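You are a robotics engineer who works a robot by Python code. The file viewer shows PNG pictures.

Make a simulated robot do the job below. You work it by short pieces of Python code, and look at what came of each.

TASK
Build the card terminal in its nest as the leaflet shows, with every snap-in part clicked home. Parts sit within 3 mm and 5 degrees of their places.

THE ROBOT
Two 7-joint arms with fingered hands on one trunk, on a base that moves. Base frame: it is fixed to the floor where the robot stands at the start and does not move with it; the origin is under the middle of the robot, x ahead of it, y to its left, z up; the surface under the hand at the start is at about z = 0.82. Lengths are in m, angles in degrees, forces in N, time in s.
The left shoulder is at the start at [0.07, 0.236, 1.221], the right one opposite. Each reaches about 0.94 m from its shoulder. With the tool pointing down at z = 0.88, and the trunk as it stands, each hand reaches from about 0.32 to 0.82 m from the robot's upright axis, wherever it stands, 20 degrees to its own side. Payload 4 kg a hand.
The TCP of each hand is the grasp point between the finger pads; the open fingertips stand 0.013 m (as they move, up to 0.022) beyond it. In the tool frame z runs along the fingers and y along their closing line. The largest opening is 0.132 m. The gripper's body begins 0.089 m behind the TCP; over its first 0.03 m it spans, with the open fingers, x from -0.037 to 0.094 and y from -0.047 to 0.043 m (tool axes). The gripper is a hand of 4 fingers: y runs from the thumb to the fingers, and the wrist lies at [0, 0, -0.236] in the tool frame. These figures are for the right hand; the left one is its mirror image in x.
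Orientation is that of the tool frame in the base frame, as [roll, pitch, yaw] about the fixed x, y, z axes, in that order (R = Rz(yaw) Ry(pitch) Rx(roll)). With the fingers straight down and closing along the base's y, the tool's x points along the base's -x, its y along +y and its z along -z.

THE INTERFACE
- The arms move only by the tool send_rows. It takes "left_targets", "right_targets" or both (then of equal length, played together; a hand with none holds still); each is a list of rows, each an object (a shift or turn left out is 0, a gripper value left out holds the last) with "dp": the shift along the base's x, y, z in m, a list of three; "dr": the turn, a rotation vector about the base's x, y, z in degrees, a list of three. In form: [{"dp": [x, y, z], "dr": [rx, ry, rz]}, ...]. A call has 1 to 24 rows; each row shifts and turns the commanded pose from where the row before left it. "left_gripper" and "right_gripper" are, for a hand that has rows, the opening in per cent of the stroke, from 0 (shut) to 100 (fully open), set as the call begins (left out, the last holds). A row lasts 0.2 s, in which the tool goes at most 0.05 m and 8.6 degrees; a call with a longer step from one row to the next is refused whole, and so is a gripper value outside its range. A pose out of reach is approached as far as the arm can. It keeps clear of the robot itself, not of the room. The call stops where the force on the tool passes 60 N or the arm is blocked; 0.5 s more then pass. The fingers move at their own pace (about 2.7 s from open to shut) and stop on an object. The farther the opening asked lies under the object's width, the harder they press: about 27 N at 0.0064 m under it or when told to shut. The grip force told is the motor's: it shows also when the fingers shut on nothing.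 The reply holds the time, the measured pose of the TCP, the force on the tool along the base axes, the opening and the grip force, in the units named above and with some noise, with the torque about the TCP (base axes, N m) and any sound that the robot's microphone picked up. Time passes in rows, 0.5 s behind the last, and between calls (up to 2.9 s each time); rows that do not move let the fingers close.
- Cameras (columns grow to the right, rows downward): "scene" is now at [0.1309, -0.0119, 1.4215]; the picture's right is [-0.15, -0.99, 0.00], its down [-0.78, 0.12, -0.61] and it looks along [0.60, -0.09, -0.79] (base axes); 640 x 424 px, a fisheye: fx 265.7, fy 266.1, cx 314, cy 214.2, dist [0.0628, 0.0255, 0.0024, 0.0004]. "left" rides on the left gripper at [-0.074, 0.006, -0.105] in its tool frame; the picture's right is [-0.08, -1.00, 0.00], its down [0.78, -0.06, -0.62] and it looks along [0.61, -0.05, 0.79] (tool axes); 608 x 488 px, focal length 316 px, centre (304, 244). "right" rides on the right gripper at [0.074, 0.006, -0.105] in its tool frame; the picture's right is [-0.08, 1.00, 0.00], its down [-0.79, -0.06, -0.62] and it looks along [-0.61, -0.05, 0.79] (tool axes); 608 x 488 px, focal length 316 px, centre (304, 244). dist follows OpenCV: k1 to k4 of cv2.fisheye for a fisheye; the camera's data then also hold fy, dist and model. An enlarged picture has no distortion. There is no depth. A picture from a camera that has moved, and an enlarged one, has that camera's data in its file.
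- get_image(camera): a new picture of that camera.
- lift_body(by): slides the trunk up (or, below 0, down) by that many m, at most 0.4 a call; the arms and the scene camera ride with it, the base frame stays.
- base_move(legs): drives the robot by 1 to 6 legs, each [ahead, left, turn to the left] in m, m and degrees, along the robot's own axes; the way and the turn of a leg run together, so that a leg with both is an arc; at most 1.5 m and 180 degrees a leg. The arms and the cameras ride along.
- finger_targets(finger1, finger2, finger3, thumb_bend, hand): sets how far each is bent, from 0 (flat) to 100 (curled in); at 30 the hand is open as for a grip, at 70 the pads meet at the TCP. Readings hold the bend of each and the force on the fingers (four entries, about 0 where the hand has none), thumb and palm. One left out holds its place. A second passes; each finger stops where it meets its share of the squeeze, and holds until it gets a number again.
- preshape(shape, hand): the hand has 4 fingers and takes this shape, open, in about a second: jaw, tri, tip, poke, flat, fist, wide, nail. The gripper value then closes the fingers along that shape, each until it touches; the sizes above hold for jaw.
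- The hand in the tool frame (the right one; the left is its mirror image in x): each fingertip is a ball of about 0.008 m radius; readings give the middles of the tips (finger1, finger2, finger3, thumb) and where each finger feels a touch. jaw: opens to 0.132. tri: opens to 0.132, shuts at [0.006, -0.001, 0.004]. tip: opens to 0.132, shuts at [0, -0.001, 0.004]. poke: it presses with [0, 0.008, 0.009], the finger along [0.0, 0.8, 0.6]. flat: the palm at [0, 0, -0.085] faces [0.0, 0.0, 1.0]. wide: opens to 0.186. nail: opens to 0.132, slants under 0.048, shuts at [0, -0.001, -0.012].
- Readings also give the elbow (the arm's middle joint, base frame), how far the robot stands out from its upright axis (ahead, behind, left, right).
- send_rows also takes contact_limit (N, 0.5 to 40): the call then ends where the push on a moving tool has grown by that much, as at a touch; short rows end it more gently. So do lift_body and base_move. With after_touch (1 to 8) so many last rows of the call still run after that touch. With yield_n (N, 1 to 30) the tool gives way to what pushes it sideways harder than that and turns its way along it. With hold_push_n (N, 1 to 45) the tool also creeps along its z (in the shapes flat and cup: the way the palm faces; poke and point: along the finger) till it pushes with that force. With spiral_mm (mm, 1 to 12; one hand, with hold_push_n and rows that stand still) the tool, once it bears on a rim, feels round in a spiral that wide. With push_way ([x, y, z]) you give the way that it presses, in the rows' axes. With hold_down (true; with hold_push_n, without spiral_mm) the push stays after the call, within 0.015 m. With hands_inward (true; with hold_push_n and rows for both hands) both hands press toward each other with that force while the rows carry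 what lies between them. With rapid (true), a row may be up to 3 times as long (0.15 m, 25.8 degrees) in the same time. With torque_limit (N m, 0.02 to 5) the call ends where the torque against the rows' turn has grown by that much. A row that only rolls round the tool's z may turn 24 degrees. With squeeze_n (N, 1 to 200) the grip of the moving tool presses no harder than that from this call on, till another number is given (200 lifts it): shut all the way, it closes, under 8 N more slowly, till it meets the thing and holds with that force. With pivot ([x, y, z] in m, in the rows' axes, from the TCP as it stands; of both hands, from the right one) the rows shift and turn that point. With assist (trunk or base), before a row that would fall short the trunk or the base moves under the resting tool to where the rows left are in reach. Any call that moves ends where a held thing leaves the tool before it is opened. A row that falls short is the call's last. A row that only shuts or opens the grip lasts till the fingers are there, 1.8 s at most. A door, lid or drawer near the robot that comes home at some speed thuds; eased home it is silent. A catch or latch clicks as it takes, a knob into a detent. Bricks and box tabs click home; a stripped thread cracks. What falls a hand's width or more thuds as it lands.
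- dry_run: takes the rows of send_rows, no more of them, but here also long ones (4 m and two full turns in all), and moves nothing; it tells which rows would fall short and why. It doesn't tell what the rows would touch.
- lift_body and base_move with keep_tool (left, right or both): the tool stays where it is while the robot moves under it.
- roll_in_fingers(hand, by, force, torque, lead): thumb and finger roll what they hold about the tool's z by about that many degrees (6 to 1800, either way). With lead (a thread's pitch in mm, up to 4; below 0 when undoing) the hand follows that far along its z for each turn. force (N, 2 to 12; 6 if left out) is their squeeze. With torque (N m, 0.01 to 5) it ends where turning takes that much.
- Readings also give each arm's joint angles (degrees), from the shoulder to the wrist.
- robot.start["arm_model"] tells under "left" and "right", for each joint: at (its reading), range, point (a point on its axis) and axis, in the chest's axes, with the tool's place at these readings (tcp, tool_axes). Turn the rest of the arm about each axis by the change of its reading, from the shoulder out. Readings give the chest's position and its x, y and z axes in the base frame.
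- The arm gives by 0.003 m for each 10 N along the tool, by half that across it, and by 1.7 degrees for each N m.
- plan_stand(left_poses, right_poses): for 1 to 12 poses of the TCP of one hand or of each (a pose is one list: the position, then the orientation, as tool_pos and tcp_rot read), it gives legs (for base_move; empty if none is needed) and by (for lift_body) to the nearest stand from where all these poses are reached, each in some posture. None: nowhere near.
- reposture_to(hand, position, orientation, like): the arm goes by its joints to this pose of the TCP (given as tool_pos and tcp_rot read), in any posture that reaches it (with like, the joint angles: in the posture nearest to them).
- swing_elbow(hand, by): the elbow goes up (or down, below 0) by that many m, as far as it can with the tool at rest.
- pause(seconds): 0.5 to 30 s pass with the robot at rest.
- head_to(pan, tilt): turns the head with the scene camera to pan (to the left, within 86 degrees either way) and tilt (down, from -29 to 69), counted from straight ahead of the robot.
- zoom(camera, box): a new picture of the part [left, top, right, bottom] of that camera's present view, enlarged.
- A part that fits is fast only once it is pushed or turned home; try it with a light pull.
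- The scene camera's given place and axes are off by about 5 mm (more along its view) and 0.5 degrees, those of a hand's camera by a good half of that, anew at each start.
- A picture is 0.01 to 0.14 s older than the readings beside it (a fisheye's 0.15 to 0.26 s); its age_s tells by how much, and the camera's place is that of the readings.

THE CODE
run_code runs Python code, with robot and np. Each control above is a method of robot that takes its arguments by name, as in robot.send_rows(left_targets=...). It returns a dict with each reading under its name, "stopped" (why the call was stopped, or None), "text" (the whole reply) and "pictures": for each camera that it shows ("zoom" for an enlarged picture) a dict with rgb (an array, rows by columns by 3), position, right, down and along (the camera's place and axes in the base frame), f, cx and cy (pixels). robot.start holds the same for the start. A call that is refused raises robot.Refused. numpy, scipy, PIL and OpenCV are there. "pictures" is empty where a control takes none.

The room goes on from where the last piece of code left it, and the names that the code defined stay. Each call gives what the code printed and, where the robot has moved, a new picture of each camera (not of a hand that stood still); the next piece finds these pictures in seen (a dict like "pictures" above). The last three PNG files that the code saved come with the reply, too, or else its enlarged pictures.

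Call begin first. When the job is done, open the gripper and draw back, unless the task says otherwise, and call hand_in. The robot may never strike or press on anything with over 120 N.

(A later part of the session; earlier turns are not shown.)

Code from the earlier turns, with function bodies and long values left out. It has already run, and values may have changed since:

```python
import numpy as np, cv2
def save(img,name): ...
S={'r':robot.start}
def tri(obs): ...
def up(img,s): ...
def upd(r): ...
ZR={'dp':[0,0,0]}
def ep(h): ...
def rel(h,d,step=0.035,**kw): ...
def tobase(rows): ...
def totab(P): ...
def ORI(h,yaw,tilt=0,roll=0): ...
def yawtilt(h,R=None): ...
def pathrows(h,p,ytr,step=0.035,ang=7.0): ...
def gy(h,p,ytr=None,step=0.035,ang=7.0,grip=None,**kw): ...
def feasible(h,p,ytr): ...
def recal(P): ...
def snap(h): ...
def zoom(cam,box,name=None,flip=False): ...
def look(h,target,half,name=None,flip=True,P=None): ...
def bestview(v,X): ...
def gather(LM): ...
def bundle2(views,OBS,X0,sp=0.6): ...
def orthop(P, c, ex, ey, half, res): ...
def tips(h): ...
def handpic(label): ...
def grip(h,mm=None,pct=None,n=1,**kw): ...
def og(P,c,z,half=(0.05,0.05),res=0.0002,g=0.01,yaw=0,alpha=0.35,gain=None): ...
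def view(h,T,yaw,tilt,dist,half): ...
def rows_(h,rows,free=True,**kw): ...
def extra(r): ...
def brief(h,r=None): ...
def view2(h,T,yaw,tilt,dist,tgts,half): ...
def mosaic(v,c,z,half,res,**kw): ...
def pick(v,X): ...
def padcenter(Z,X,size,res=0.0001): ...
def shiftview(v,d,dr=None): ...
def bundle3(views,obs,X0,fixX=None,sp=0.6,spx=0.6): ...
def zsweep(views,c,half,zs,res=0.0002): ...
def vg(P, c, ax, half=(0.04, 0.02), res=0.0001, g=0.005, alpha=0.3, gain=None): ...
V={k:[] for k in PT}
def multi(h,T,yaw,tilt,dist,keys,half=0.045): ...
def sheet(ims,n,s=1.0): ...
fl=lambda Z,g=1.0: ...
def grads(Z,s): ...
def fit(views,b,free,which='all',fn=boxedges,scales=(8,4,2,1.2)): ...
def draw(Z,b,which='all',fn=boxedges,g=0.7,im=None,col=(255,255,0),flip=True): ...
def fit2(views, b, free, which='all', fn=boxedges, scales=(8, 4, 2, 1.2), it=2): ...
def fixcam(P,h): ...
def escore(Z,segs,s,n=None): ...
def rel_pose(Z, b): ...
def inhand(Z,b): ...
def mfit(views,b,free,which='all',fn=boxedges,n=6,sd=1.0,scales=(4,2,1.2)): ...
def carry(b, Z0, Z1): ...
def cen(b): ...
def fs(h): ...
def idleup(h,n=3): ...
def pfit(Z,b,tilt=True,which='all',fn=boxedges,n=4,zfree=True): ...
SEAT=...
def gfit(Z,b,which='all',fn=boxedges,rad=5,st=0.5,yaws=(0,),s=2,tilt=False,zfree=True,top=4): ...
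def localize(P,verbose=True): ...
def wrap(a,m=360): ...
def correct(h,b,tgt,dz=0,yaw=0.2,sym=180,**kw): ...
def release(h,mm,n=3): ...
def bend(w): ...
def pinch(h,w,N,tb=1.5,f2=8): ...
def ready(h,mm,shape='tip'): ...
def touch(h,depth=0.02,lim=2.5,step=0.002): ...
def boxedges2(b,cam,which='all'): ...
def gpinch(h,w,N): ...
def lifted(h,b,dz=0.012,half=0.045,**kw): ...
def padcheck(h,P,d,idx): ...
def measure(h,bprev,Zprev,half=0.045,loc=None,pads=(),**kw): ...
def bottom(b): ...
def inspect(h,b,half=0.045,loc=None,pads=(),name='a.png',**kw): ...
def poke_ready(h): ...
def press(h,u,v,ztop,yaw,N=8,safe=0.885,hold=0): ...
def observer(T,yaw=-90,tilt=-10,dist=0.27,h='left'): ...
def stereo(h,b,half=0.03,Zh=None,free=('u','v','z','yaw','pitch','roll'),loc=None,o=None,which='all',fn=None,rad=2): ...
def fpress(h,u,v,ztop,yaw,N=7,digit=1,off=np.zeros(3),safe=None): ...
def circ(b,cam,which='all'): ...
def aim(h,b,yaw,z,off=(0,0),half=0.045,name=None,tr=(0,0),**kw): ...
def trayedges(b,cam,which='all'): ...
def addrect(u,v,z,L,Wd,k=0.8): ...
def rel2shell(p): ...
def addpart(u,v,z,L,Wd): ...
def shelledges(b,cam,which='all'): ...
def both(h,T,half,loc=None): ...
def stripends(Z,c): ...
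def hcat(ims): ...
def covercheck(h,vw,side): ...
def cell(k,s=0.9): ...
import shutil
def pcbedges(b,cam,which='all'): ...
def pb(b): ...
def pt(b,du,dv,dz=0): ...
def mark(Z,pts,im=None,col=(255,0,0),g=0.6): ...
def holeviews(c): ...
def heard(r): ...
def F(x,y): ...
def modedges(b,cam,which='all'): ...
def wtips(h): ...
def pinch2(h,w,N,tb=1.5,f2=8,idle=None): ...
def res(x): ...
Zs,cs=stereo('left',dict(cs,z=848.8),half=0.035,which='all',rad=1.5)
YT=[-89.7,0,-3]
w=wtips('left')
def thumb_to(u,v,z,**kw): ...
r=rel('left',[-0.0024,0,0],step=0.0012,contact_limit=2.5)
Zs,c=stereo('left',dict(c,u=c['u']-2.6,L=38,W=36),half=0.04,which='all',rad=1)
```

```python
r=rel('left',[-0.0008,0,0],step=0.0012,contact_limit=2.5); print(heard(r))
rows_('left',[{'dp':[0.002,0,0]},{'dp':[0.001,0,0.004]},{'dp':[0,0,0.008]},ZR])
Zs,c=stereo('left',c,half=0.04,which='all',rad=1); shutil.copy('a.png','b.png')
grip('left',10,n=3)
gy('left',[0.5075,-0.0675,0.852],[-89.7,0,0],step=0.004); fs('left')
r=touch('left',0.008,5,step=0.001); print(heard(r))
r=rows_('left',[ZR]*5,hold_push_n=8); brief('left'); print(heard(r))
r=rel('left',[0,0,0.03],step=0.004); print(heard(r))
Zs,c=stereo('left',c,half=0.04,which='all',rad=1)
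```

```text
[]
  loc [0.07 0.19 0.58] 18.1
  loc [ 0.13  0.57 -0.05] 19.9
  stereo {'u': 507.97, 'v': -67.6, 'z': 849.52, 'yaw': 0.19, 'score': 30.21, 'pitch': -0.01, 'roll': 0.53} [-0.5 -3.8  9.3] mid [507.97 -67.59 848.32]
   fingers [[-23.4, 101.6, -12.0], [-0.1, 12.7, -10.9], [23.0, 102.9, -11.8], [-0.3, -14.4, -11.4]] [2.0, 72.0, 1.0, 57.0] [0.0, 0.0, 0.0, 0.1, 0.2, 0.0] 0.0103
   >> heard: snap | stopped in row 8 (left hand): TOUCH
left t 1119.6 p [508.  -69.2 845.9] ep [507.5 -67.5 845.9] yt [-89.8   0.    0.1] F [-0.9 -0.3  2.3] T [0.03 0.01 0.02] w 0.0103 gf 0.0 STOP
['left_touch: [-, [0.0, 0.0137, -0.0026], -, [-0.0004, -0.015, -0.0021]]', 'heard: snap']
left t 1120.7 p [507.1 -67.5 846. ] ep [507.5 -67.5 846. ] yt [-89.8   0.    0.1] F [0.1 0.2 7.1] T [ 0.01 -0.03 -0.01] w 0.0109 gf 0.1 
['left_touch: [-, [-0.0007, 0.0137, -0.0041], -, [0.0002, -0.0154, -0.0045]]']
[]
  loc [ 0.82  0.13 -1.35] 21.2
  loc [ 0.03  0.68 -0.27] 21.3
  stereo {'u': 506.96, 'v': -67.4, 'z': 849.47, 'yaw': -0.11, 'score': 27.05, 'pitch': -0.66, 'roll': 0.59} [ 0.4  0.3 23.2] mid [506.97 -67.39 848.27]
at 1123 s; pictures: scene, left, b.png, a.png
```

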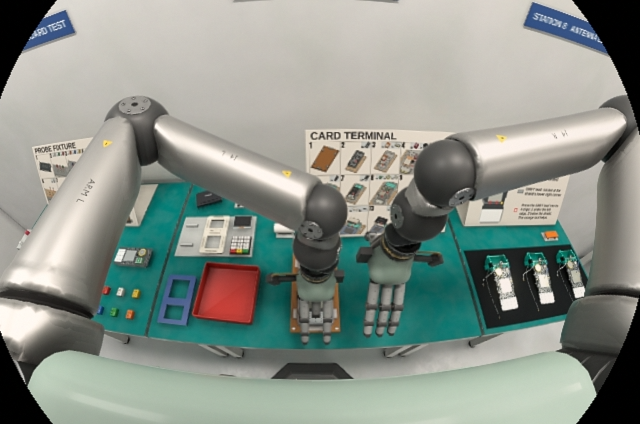

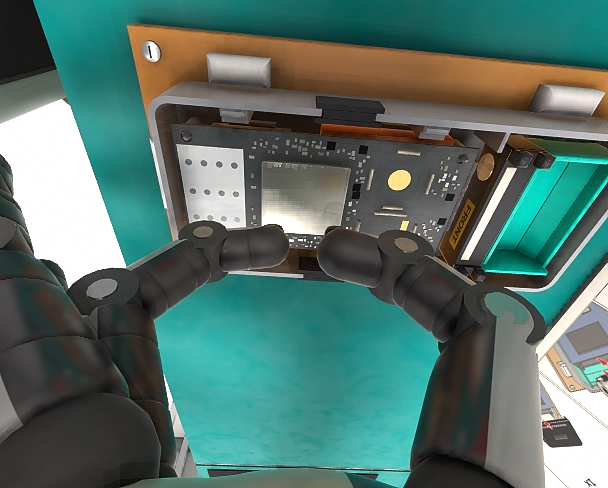

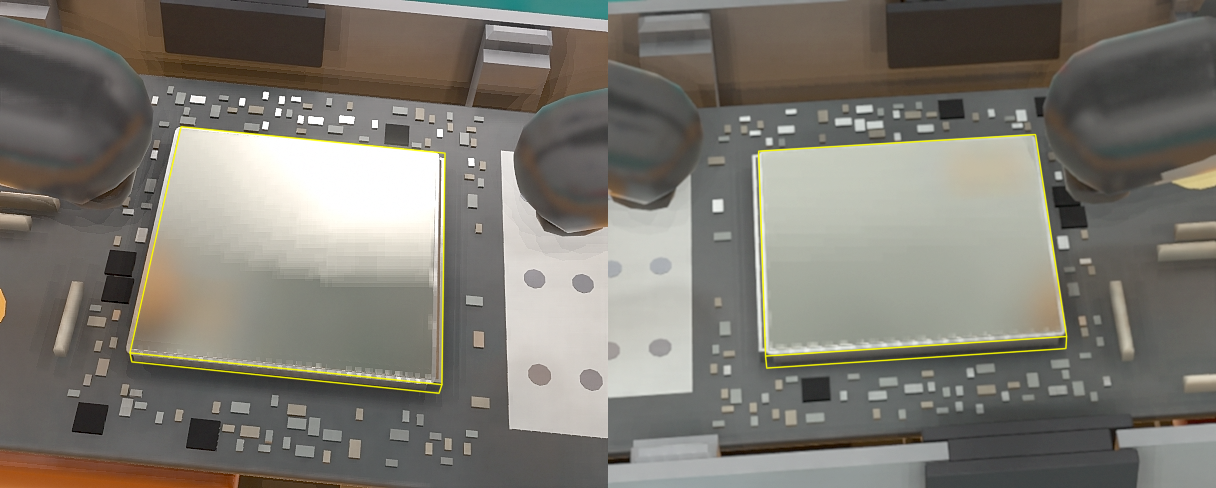

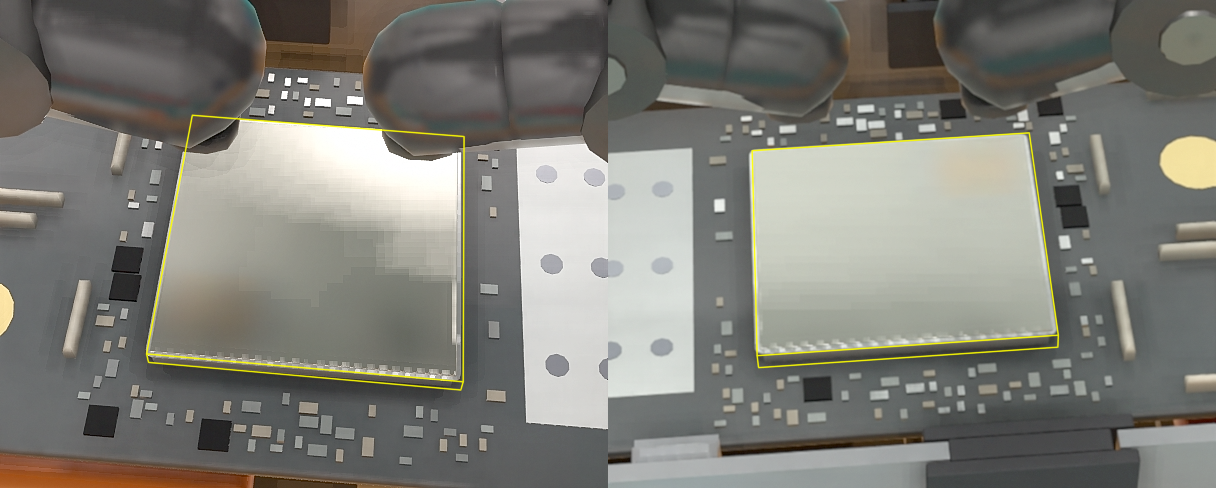

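```python
addpart(507.3,-67.4,849.4,38,36)
gy('right',[0.50,-0.26,0.98],[90,-5])
gy('left',[0.52,-0.06,0.91],[-90,0,0])
ready('left',32,'tip')
gy('left',[0.80,0.12,0.91],[-45,0,-2])
cell=dict(u=842.5,v=137,z=837,yaw=0,circs=[(20.0,0),(6.6,0.1)])
X,e=tri([(V['cell1'],*F(299,194)),(V['cell2'],*F(267,219))]); print(X*1000,e)
cell.update(u=X[0]*1000,v=X[1]*1000,z=X[2]*1000)
gy('left',[X[0],X[1],0.865],[-45,0,-2],step=0.02)
Z,P=look('left',cen(cell),0.03); save(og(Z,X[:2],X[2],(0.018,0.018),0.00005,g=0.002,alpha=0.15),'a.png')
```

```text
   >> right hand out of reach, approached as far as the arm can: row 3 (row 3: joint 4, 5 at its end (1 is at the shoulder); short by 0.019 m and 0.0 degrees)
right t 1124.1 p [ 500.2 -242.6  977. ] ep [ 500.2 -242.6  977. ] yt [89.9 -4.9  0.1] F [ 0.3  0.5 -0.6] T [-0.02  0.02  0.01] w 0.1849 gf 0.1 
   fingers [[-23.0, 98.9, -8.6], [0.0, 23.7, 4.7], [23.2, 103.5, -13.2], [-0.4, -26.3, 3.1]] [3.0, 61.0, 1.0, 60.0] [0.0, 0.0, 0.0, 0.0, 0.0, 0.1] 0.033
[843.2209 137.3949 836.3117] [[-0.8, 0.8], [-0.6, -1.0]]
at 1135 s; pictures: scene, right, left, a.png
```

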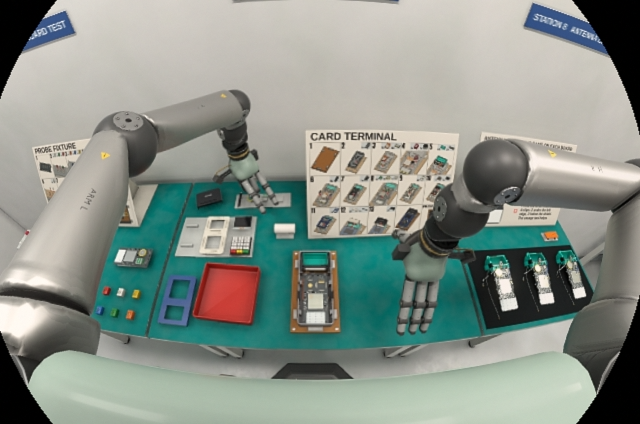

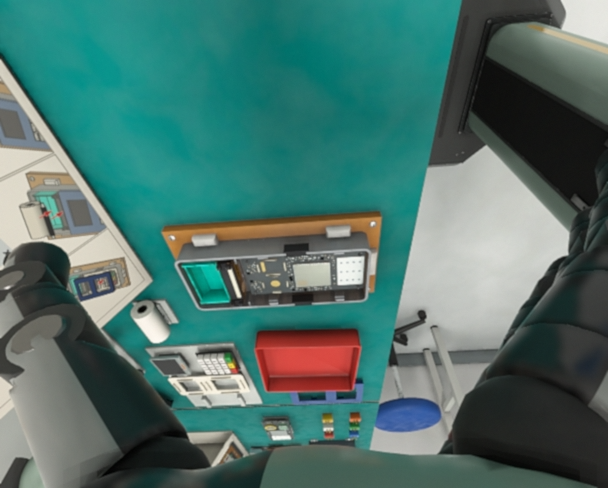

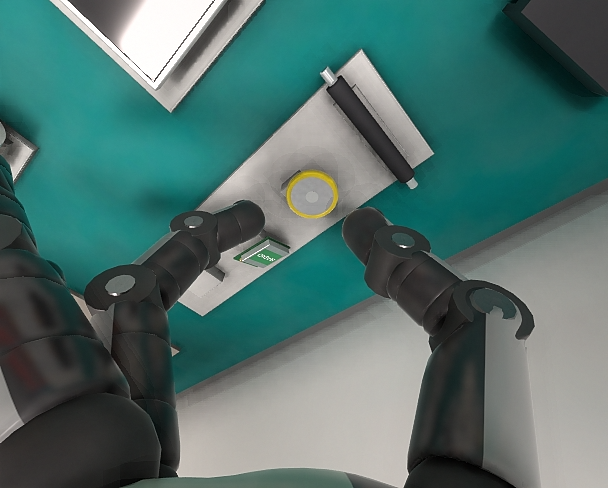

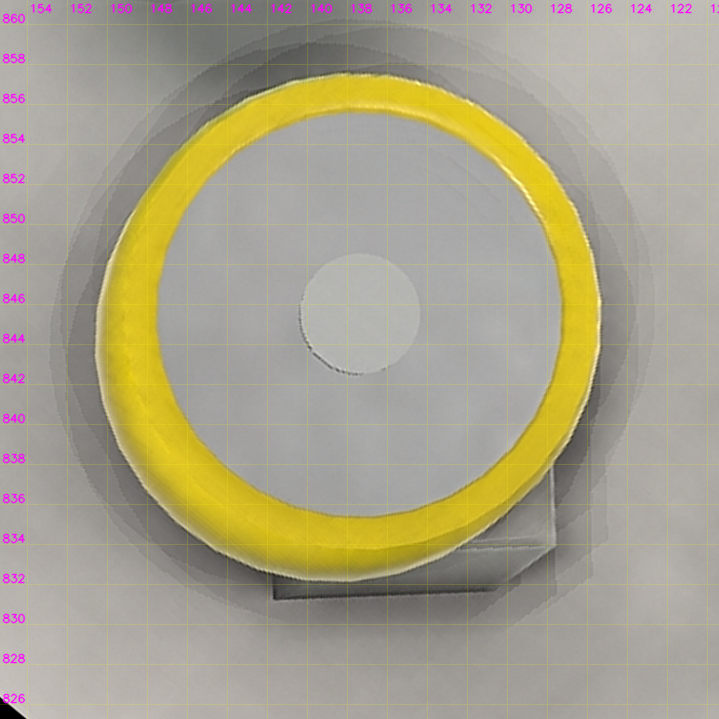

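```python
cell=dict(u=845.5,v=137.4,z=836.3,yaw=0,L=24.5,H=4.3,circs=[(20.3,0),(6.0,0.1)])
print(feasible('left',[0.8455,0.1374,0.838],[-150,0,-2]))
gy('left',[0.835,0.1374,0.885],[-100,0,-2]); gy('left',[0.8455,0.1374,0.87],[-150,0,-2],step=0.01); brief('left')
grip('left',30,n=3)
gy('left',[0.8455,0.1374,0.852],[-150,0,-2],step=0.006)
Z,P=look('left',cen(cell),0.03); c=gfit(Z,cell,which='top',fn=circ,zfree=False,rad=3); d=rel_pose(Z,c); print(pb(c),d.round(1),inhand(Z,c).round(1)); print(wtips('left'))
save(up(draw(Z,c,'top',circ),1.5),'a.png')
```

```text
(True, 'every row is in reach')
left t 1139.1 p [844.9 137.2 869.8] ep [845.3 137.4 869.9] yt [-149.9   -0.1   -2.1] F [-0.5 -0.1  0.1] T [-0.    0.02 -0.02] w 0.033 gf 0.1 
{'u': 844.66, 'v': 137.54, 'z': 836.3, 'yaw': 0.0, 'score': 25.46} [ -0.9   0.5 -15.3] [ 0.4  0.3 15.3]
[[815.1 236.  866.7]
 [833.1 157.4 847.6]
 [775.  212.1 866. ]
 [857.8 115.3 846.7]]
at 1141 s; pictures: scene, left, a.png
```

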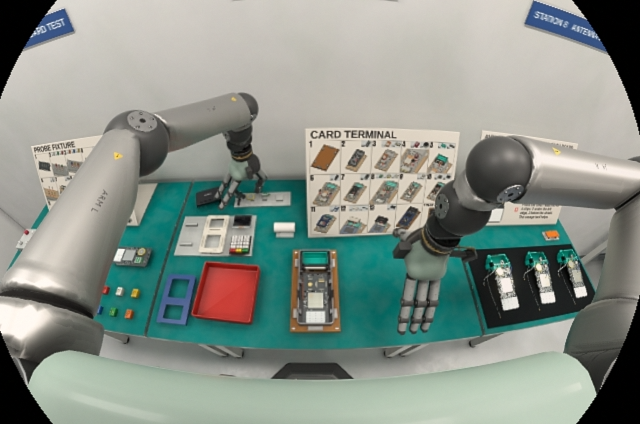

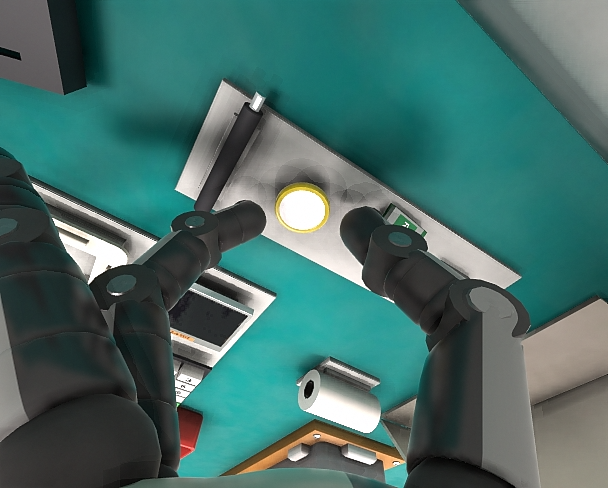

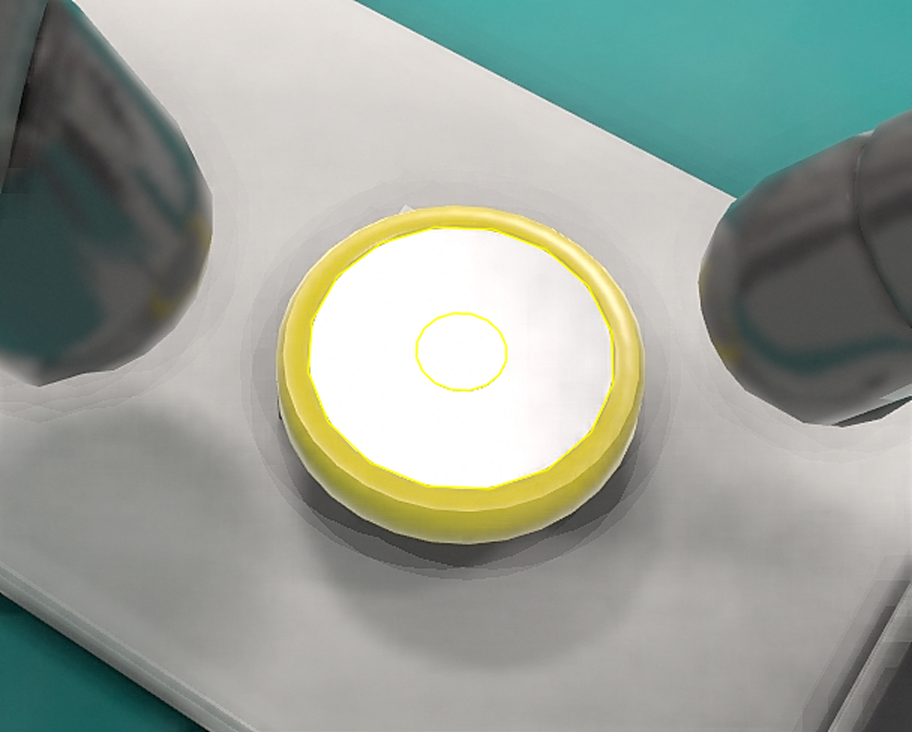

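```python
r=rel('left',[-0.0006,0.0006,-0.008],step=0.004)
r=touch('left',0.009,1.5,step=0.001); print(heard(r))
rel('left',[0,0,0.0013],step=0.002); print(wtips('left'))
Z0,P=look('left',cen(c),0.03); c0=gfit(Z0,dict(c,z=836.7),which='top',fn=circ,zfree=False,rad=2); print(pb(c0),inhand(Z0,c0).round(1))
save(up(draw(Z0,c0,'top',circ),1.5),'a.png')
```

```text
>> stopped in row 6 (left hand): TOUCH
left t 1144.1 p [845.3 137.  839.1] ep [845.  138.2 839.1] yt [-149.8   -0.1   -2. ] F [ 0.6 -0.6  0.8] T [-0.01 -0.01 -0.04] w 0.0305 gf 0.2 STOP
[]
[[814.4 236.8 855.3]
 [832.5 158.1 836.3]
 [774.3 212.8 854.7]
 [857.3 116.1 835.4]]
{'u': 844.78, 'v': 138.14, 'z': 836.7, 'yaw': 0.0, 'score': 27.15} [-1.   0.3  3.6]
at 1145 s; pictures: scene, left, a.png
```

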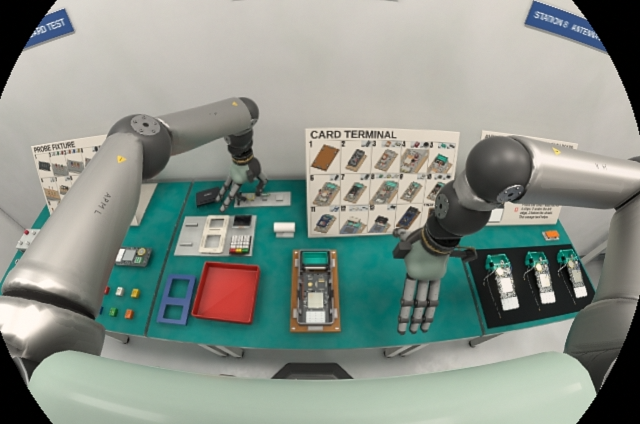

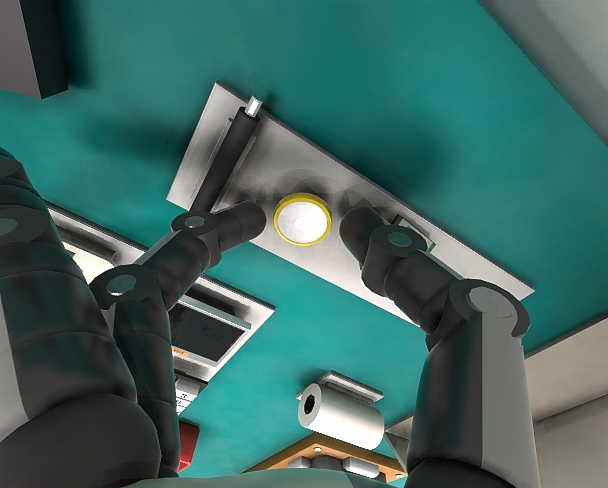

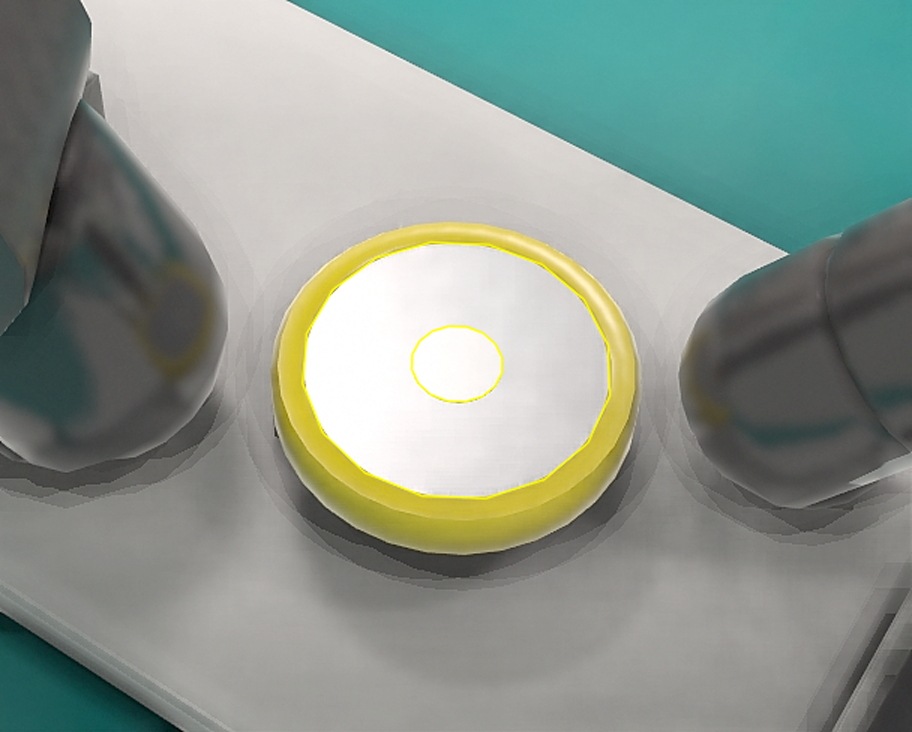

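```python
r=rel('left',[0,0,-0.0018],step=0.002); brief('left'); print(heard(r),wtips('left'))
r=rows_('left',[ZR]*5,left_gripper=14/132*100,squeeze_n=6); fs('left'); print(heard(r))
r=rel('left',[0,0,0.005],step=0.0017); fs('left'); print(heard(r))
Z1,P=look('left',cen(c0)+[0,0,0.004],0.03); c1=gfit(Z1,dict(c0,z=c0['z']+5),which='top',fn=circ,rad=2,zfree=False,tilt=True); print(pb(c1),inhand(Z1,c1).round(1))
save(up(draw(Z1,c1,'top',circ),1.5),'a.png')
```

```text
left t 1145.6 p [846.8 138.3 839.9] ep [845.5 138.2 839. ] yt [-149.7   -0.2   -2.1] F [ 0.   0.5 -0.3] T [-0.    0.03 -0.01] w 0.0305 gf 0.0 
[] [[815.  236.8 853.9]
 [833.1 158.1 834.9]
 [774.9 212.8 853.3]
 [857.9 116.1 834. ]]
   fingers [[-22.6, 89.1, -1.2], [-0.3, 17.5, 5.0], [22.1, 80.0, 2.7], [0.4, -19.2, 2.7]] [15.0, 64.0, 26.0, 64.0] [0.1, 4.9, 0.0, 0.1, 7.2, 0.0] 0.0205
['left_touch: [-, [0.0, 0.0119, 0.0049], -, [0.0002, -0.0145, 0.0054]]']
   fingers [[-22.6, 89.1, -1.2], [-0.3, 17.5, 5.0], [22.5, 77.9, 4.0], [-0.1, -18.5, 4.9]] [15.0, 64.0, 27.0, 64.0] [0.0, 5.2, 0.0, 0.1, 5.3, 0.0] 0.0204
['left_touch: [-, [-0.0002, 0.0134, 0.0055], -, [-0.0005, -0.0114, 0.0039]]']
{'u': 844.89, 'v': 139.11, 'z': 841.7, 'yaw': 0.0, 'score': 25.66, 'pitch': -1.46, 'roll': 0.39} [-0.8  0.6  1.3]
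at 1149 s; pictures: scene, left, a.png
```

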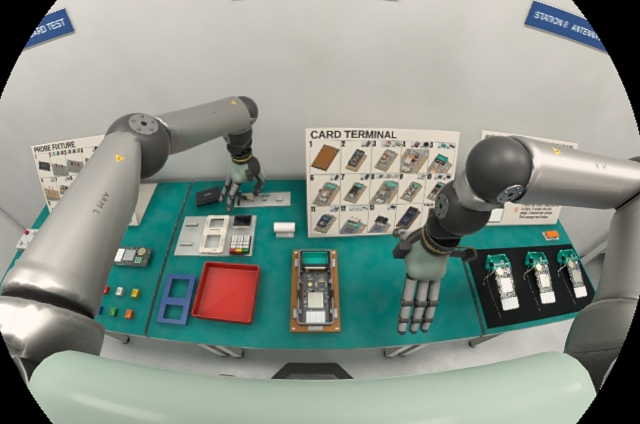

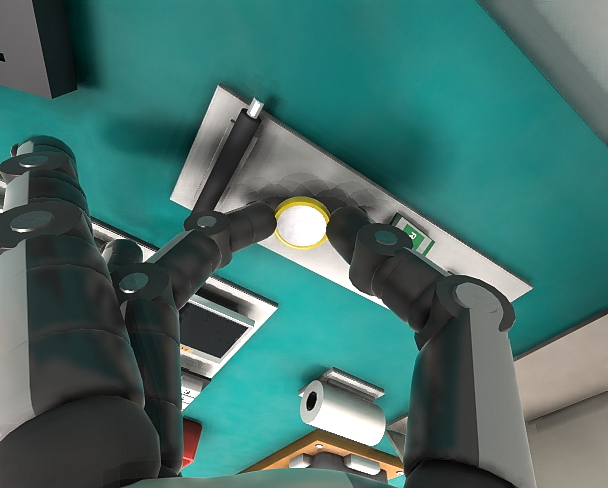

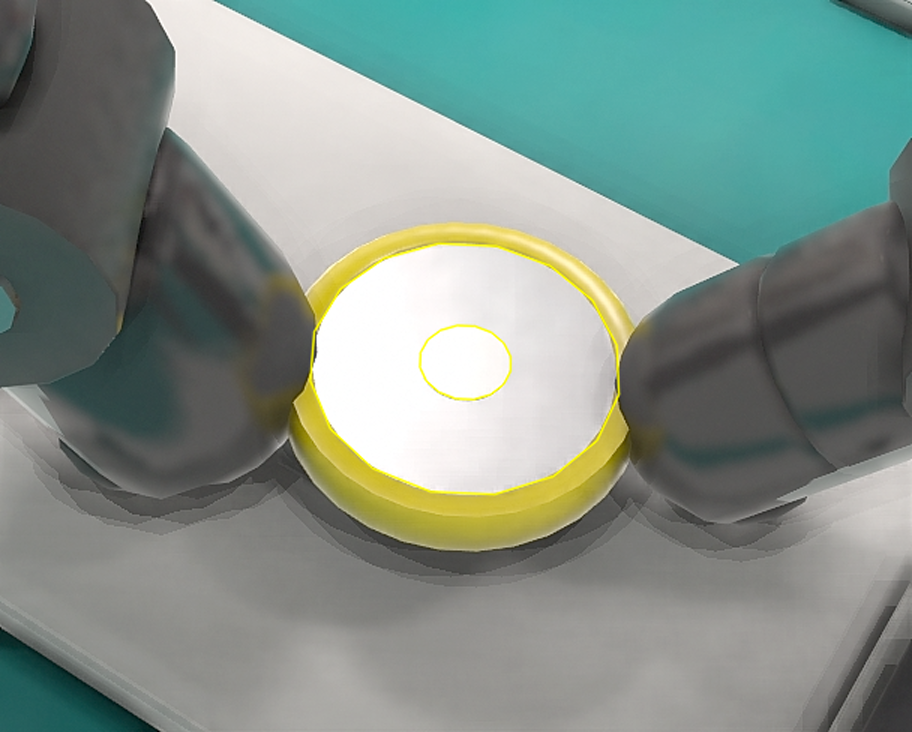

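```python
def idlefix(h,N):
    upd(robot.finger_targets(hand=h,finger1=0,finger3=0)); fs(h)
    rows_(h,[ZR],squeeze_n=3*N); fs(h)
    for i in range(3):
        b=S['r'][h+'_bend']
        if max(b[0],b[2])<=4: break
        upd(robot.finger_targets(hand=h,finger1=0,finger3=0)); fs(h)
    print(heard(S['r']))
idlefix('left',6)
Z2,P=look('left',cen(c1),0.03); c2=gfit(Z2,c1,which='top',fn=circ,rad=2,zfree=False,tilt=True); print(pb(c2),inhand(Z2,c2).round(1))
save(up(draw(Z2,c2,'top',circ),1.5),'a.png')
```

```text
   fingers [[-23.5, 91.8, -2.9], [-0.3, 17.5, 5.0], [23.6, 90.1, -2.5], [-0.1, -18.5, 4.9]] [12.0, 64.0, 15.0, 64.0] [0.2, 5.3, 0.0, 0.1, 5.3, 0.0] 0.0983
   fingers [[-23.1, 97.0, -7.1], [-0.3, 17.5, 5.0], [22.5, 102.6, -11.7], [-0.1, -18.5, 4.9]] [7.0, 64.0, 1.0, 64.0] [0.0, 5.4, 0.1, 0.1, 5.3, 0.1] 0.1033
   fingers [[-22.7, 104.3, -13.4], [-0.3, 17.5, 5.0], [22.9, 104.4, -13.8], [-0.1, -18.5, 4.9]] [0.0, 64.0, 0.0, 64.0] [0.0, 5.4, 0.1, 0.1, 5.2, 0.1] 0.1114
['left_touch: [-, [-0.0001, 0.0134, 0.0056], -, [-0.0004, -0.0127, 0.0042]]']
{'u': 844.89, 'v': 139.07, 'z': 841.7, 'yaw': 0.0, 'score': 25.93, 'pitch': -1.47, 'roll': 0.27} [-0.7  0.6  1.4]
at 1152 s; pictures: scene, left, a.png
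```

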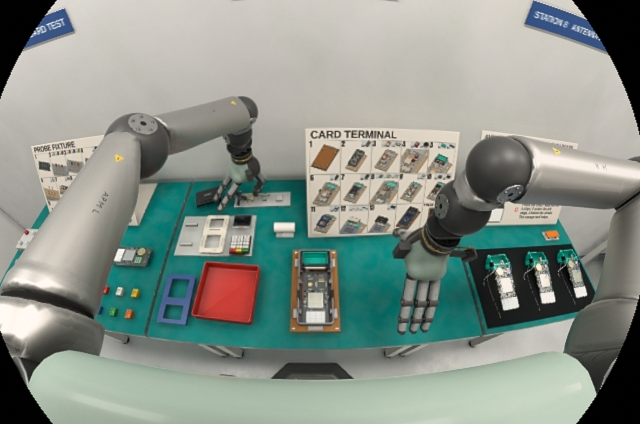

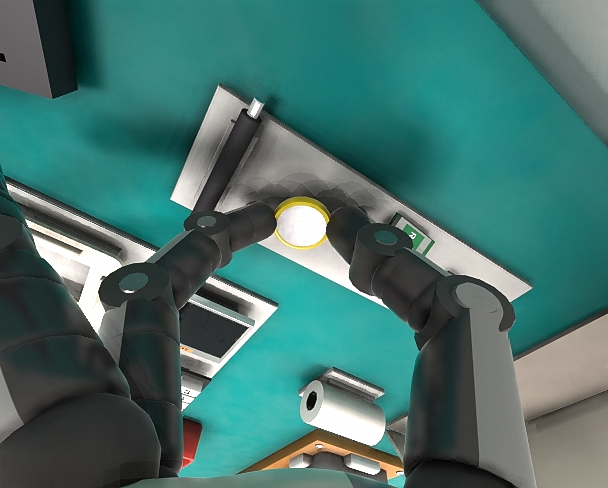

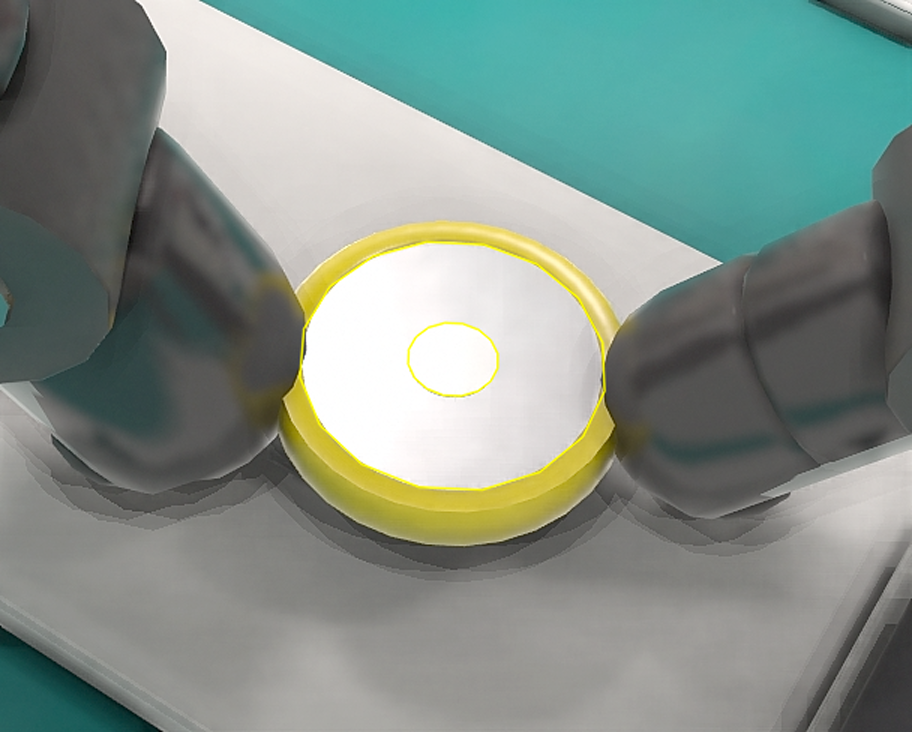

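```python
rel('left',[0,0,0.05],step=0.01)
gy('left',[0.5496,-0.0537,0.895],[-120,0,-2],step=0.02)
gy('left',[0.5496,-0.0537,0.868],[-120,0,-2],step=0.006); fs('left')
observer([0.55,-0.06,0.855],yaw=90,tilt=-5,dist=0.30,h='right')
P=snap('left'); c=carry(c2,Z2,P); print(pb(c))
Zs,cs=stereo('left',c,half=0.035,which='top',fn=circ,rad=2,free=('u','v','z','pitch','roll'))
```

```text
fingers [[-22.7, 104.3, -13.4], [-0.3, 17.5, 5.0], [22.9, 104.4, -13.8], [-0.1, -18.5, 4.9]] [0.0, 64.0, 0.0, 64.0] [0.1, 5.2, 0.0, 0.0, 5.1, 0.0] 0.111
observer [ 0.541 -0.18   0.977] True
{'u': 549.06, 'v': -52.86, 'z': 866.86, 'yaw': 30.07, 'score': 25.93, 'pitch': -1.39, 'roll': -0.09}
  loc [-0.09 -0.14 -0.37] 22.3
  loc [-0.01  1.46 -0.72] 21.0
  stereo {'u': 548.12, 'v': -54.03, 'z': 864.8, 'yaw': 30.07, 'score': 22.33, 'pitch': -1.15, 'roll': -0.91} [0.6 0.8 3.1] mid [548.18 -54.04 862.65]
at 1161 s; pictures: scene, right, left, a.png
```

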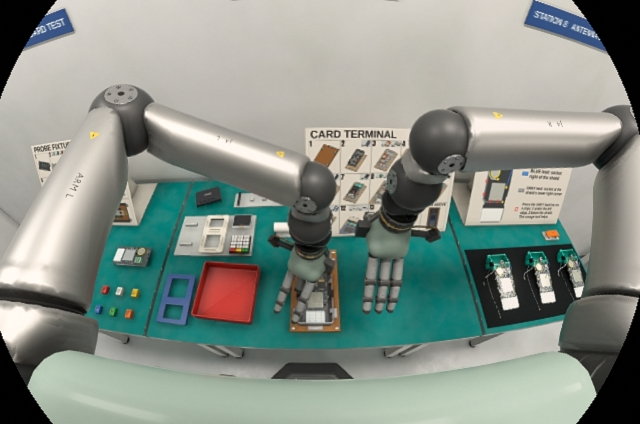

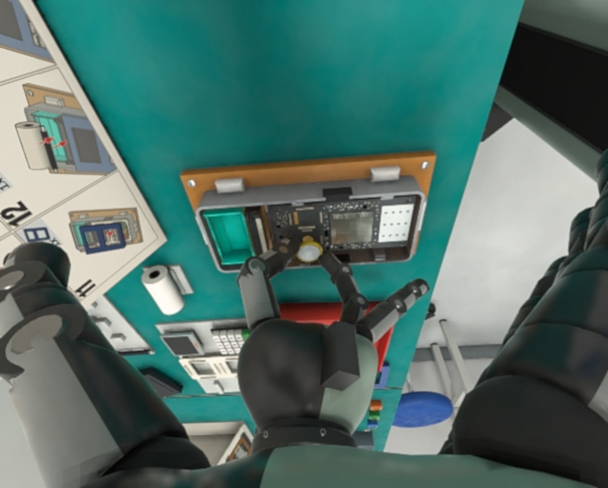

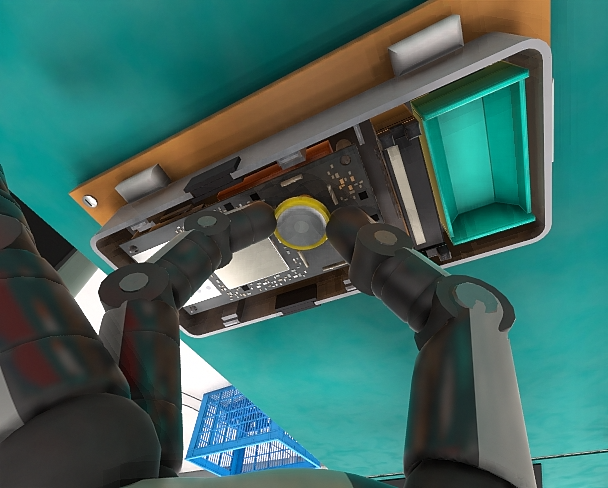

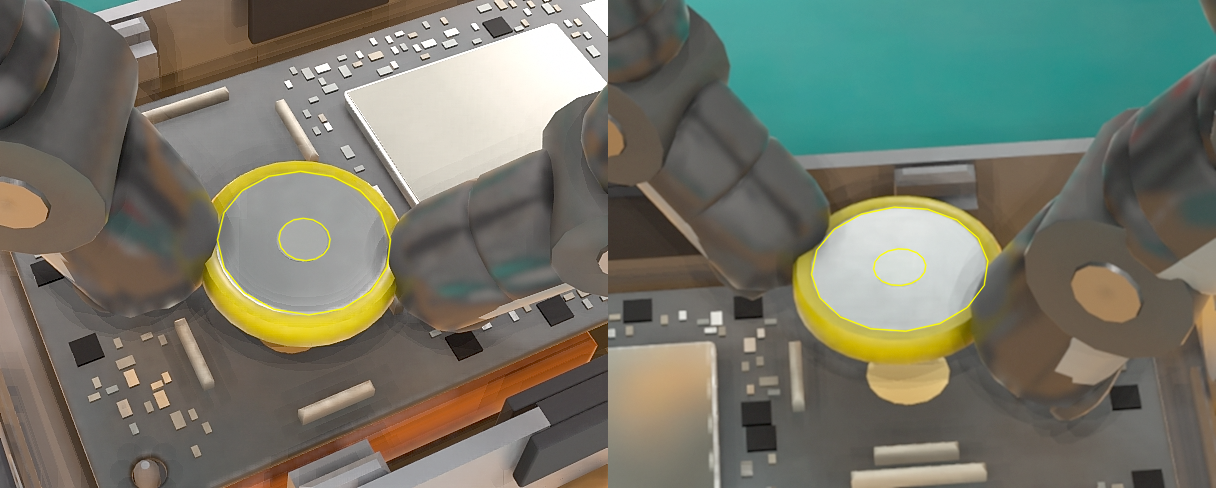

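```python
correct('left',cs,SEAT['cell'],dz=-6.5,yaw=None,contact_limit=2.5); brief('left'); fs('left'); print(heard(S['r']))
Zs,cs=stereo('left',dict(cs,u=549.6,v=-53.7,z=cs['z']-6.5),half=0.03,which='top',fn=circ,rad=1.5,free=('u','v','z','pitch','roll'))
```

```text
correct [ 1.48  0.33 -6.5 ] 0
left t 1162.2 p [549.4 -53.  861.6] ep [550.4 -53.3 861.5] yt [-119.6   -0.3   -1.8] F [0.3 0.1 0.1] T [-0.01 -0.01  0.03] w 0.111 gf 5.2 
   fingers [[-22.7, 104.3, -13.4], [-0.3, 17.5, 5.0], [22.9, 104.4, -13.8], [-0.1, -18.5, 4.9]] [0.0, 64.0, 0.0, 64.0] [0.0, 5.2, 0.1, 0.0, 5.2, 0.0] 0.111
['left_touch: [-, [-0.0003, 0.0132, 0.005], -, [0.0005, -0.012, 0.0042]]']
  loc [ 0.5  -0.06  0.66] 21.5
  loc [-0.    1.48 -0.84] 20.8
  stereo {'u': 549.98, 'v': -53.24, 'z': 858.82, 'yaw': 30.07, 'score': 23.59, 'pitch': -0.64, 'roll': -0.99} [0.6 0.7 3.2] mid [550.02 -53.26 856.67]
at 1162 s; pictures: scene, left, a.png
```

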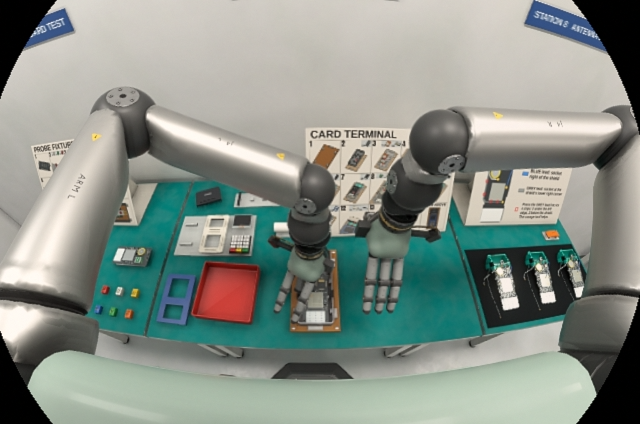

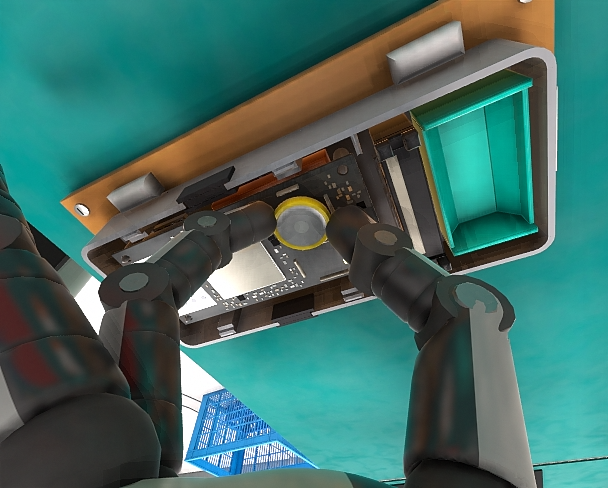

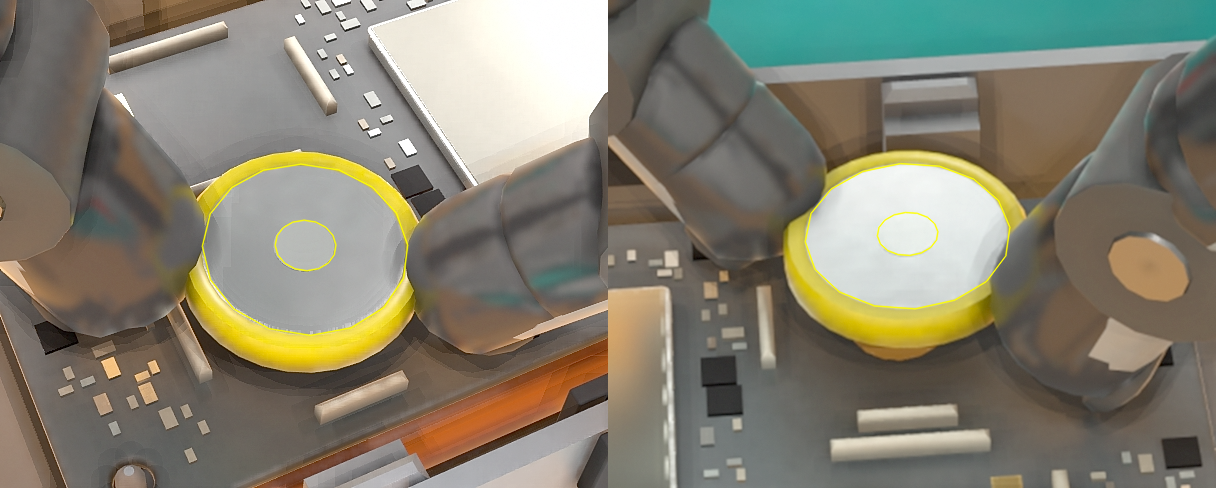

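```python
r=rel('left',[-0.0003,-0.0003,-0.0014],step=0.0015,contact_limit=2.5); brief('left')
r=grip('left',29,n=3,squeeze_n=8); fs('left'); print(heard(r))
r=rel('left',[0,0,0.02],step=0.004); print(heard(r))
Zs,cs=stereo('left',dict(cs,u=549.6,v=-53.7,z=849.8),half=0.03,which='top',fn=circ,rad=1.5,free=('u','v','z','pitch','roll'))
```

```text
>> stopped in row 3 (left hand): TOUCH
left t 1163.2 p [549.6 -53.2 861.4] ep [550.4 -53.3 861.3] yt [-119.6   -0.3   -1.8] F [-0.2 -0.2  0.8] T [ 0.01 -0.01  0.01] w 0.1109 gf 5.5 STOP
   fingers [[-22.7, 104.3, -13.4], [-0.5, 22.3, 5.0], [22.3, 104.1, -13.9], [0.7, -24.4, 3.2]] [0.0, 61.0, 0.0, 60.0] [0.0, 0.1, 0.0, 0.0, 0.0, 0.0] 0.0304
[]
[]
  loc [ 0.61 -0.59 -0.06] 23.5
  loc [ 0.04  1.4  -0.66] 21.8
  stereo {'u': 549.37, 'v': -53.46, 'z': 851.92, 'yaw': 30.07, 'score': 25.22, 'pitch': -2.67, 'roll': 4.88} [ 1.2  1.1 29.4] mid [549.36 -53.25 849.78]
at 1167 s; pictures: scene, left, a.png
```

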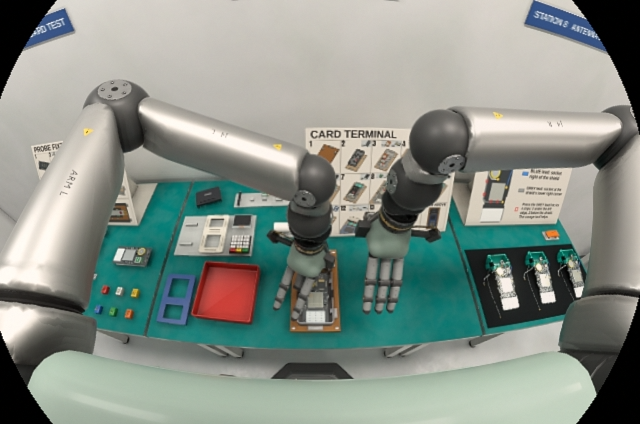

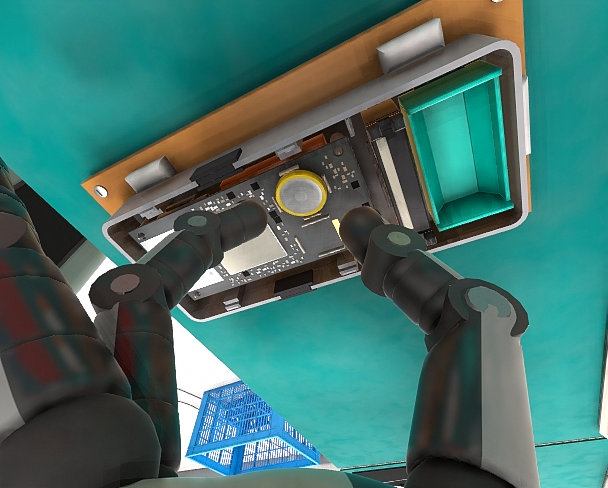

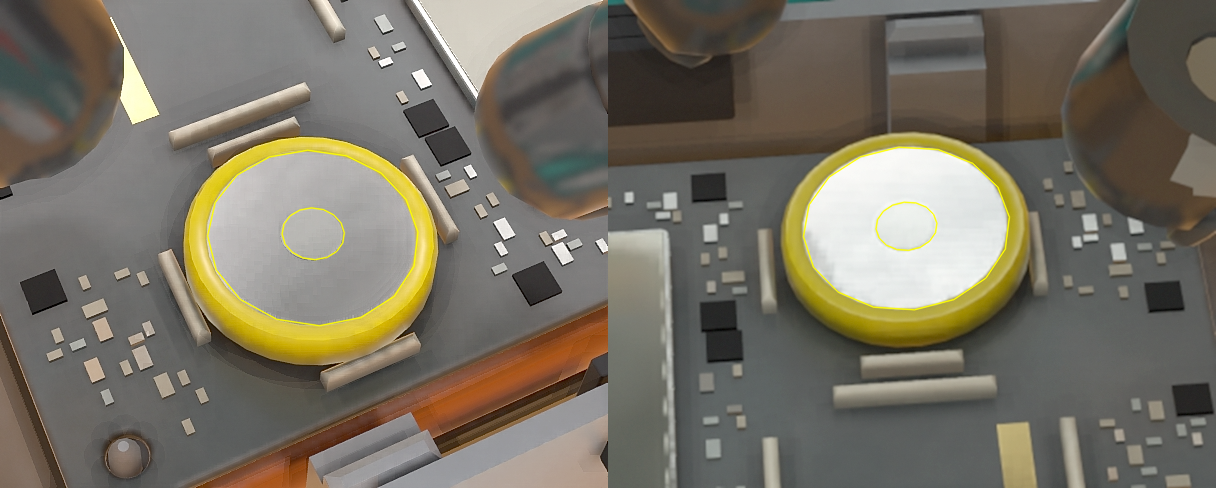

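```python
def tpress(h,u,v,ztop,yaw,N=7,w=0,roll=0):
    ready(h,w,'tip') if S['r'][h+'_shape']!='tip' or abs(S['r'][h+'_grip_width']*1000-w)>3 else None
    gy(h,[u/1000,v/1000,max(ep(h)[2],ztop/1000+0.025)],[yaw,0,roll],step=0.015)
    gy(h,[u/1000,v/1000,ztop/1000+0.019],[yaw,0,roll],step=0.005,contact_limit=3)
    r=touch(h,0.012,4,step=0.001); hd=heard(r); print(hd)
    r=rows_(h,[ZR]*5,hold_push_n=N); brief(h); print(heard(r)); hd+=heard(r)
    r=rel(h,[0,0,0.02],step=0.004); return any('snap' in x for x in hd)
print(tpress('left',549.4,-53.0,852,-90,N=8,w=2))
Zs,cs=stereo('left',dict(cs,z=850.3,pitch=0,roll=0),half=0.03,which='top',fn=circ,rad=1.5,free=('u','v','z','pitch','roll'))
```

```text
fingers [[-23.1, 77.1, 3.5], [0.2, 5.4, 4.6], [23.3, 77.8, 3.6], [-0.4, -7.0, 3.1]] [27.0, 71.0, 26.0, 70.0] [0.0, 0.0, 0.0, 0.1, 0.0, 0.0] 0.0001
   >> stopped in row 8 (left hand): TOUCH
left t 1176.9 p [550.1 -53.1 867.7] ep [549.6 -53.  867.7] yt [-90.2   0.    0.1] F [0.7 0.4 0.5] T [0.   0.03 0.03] w 0.0001 gf 8.7 STOP
['left_touch: [[-0.0242, 0.0761, 0.0111], -, -, -]']
left t 1178.0 p [550.3 -53.2 867.2] ep [549.6 -53.  867.2] yt [-90.2   0.    0.1] F [-1.2 -0.2  5.4] T [0.06 0.01 0.04] w 0.0001 gf 7.6 
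['left_touch: [[-0.0255, 0.077, 0.0098], -, -, -]']
False
  loc [ 0.12 -0.01 -1.53] 19.5
  loc [-0.58  0.59  0.26] 21.6
  stereo {'u': 549.59, 'v': -52.99, 'z': 852.02, 'yaw': 30.07, 'score': 19.64, 'pitch': 0.02, 'roll': 5.65} [-0.7  0.5 31.1] mid [549.49 -52.81 849.88]
at 1180 s; pictures: scene, left, a.png
```

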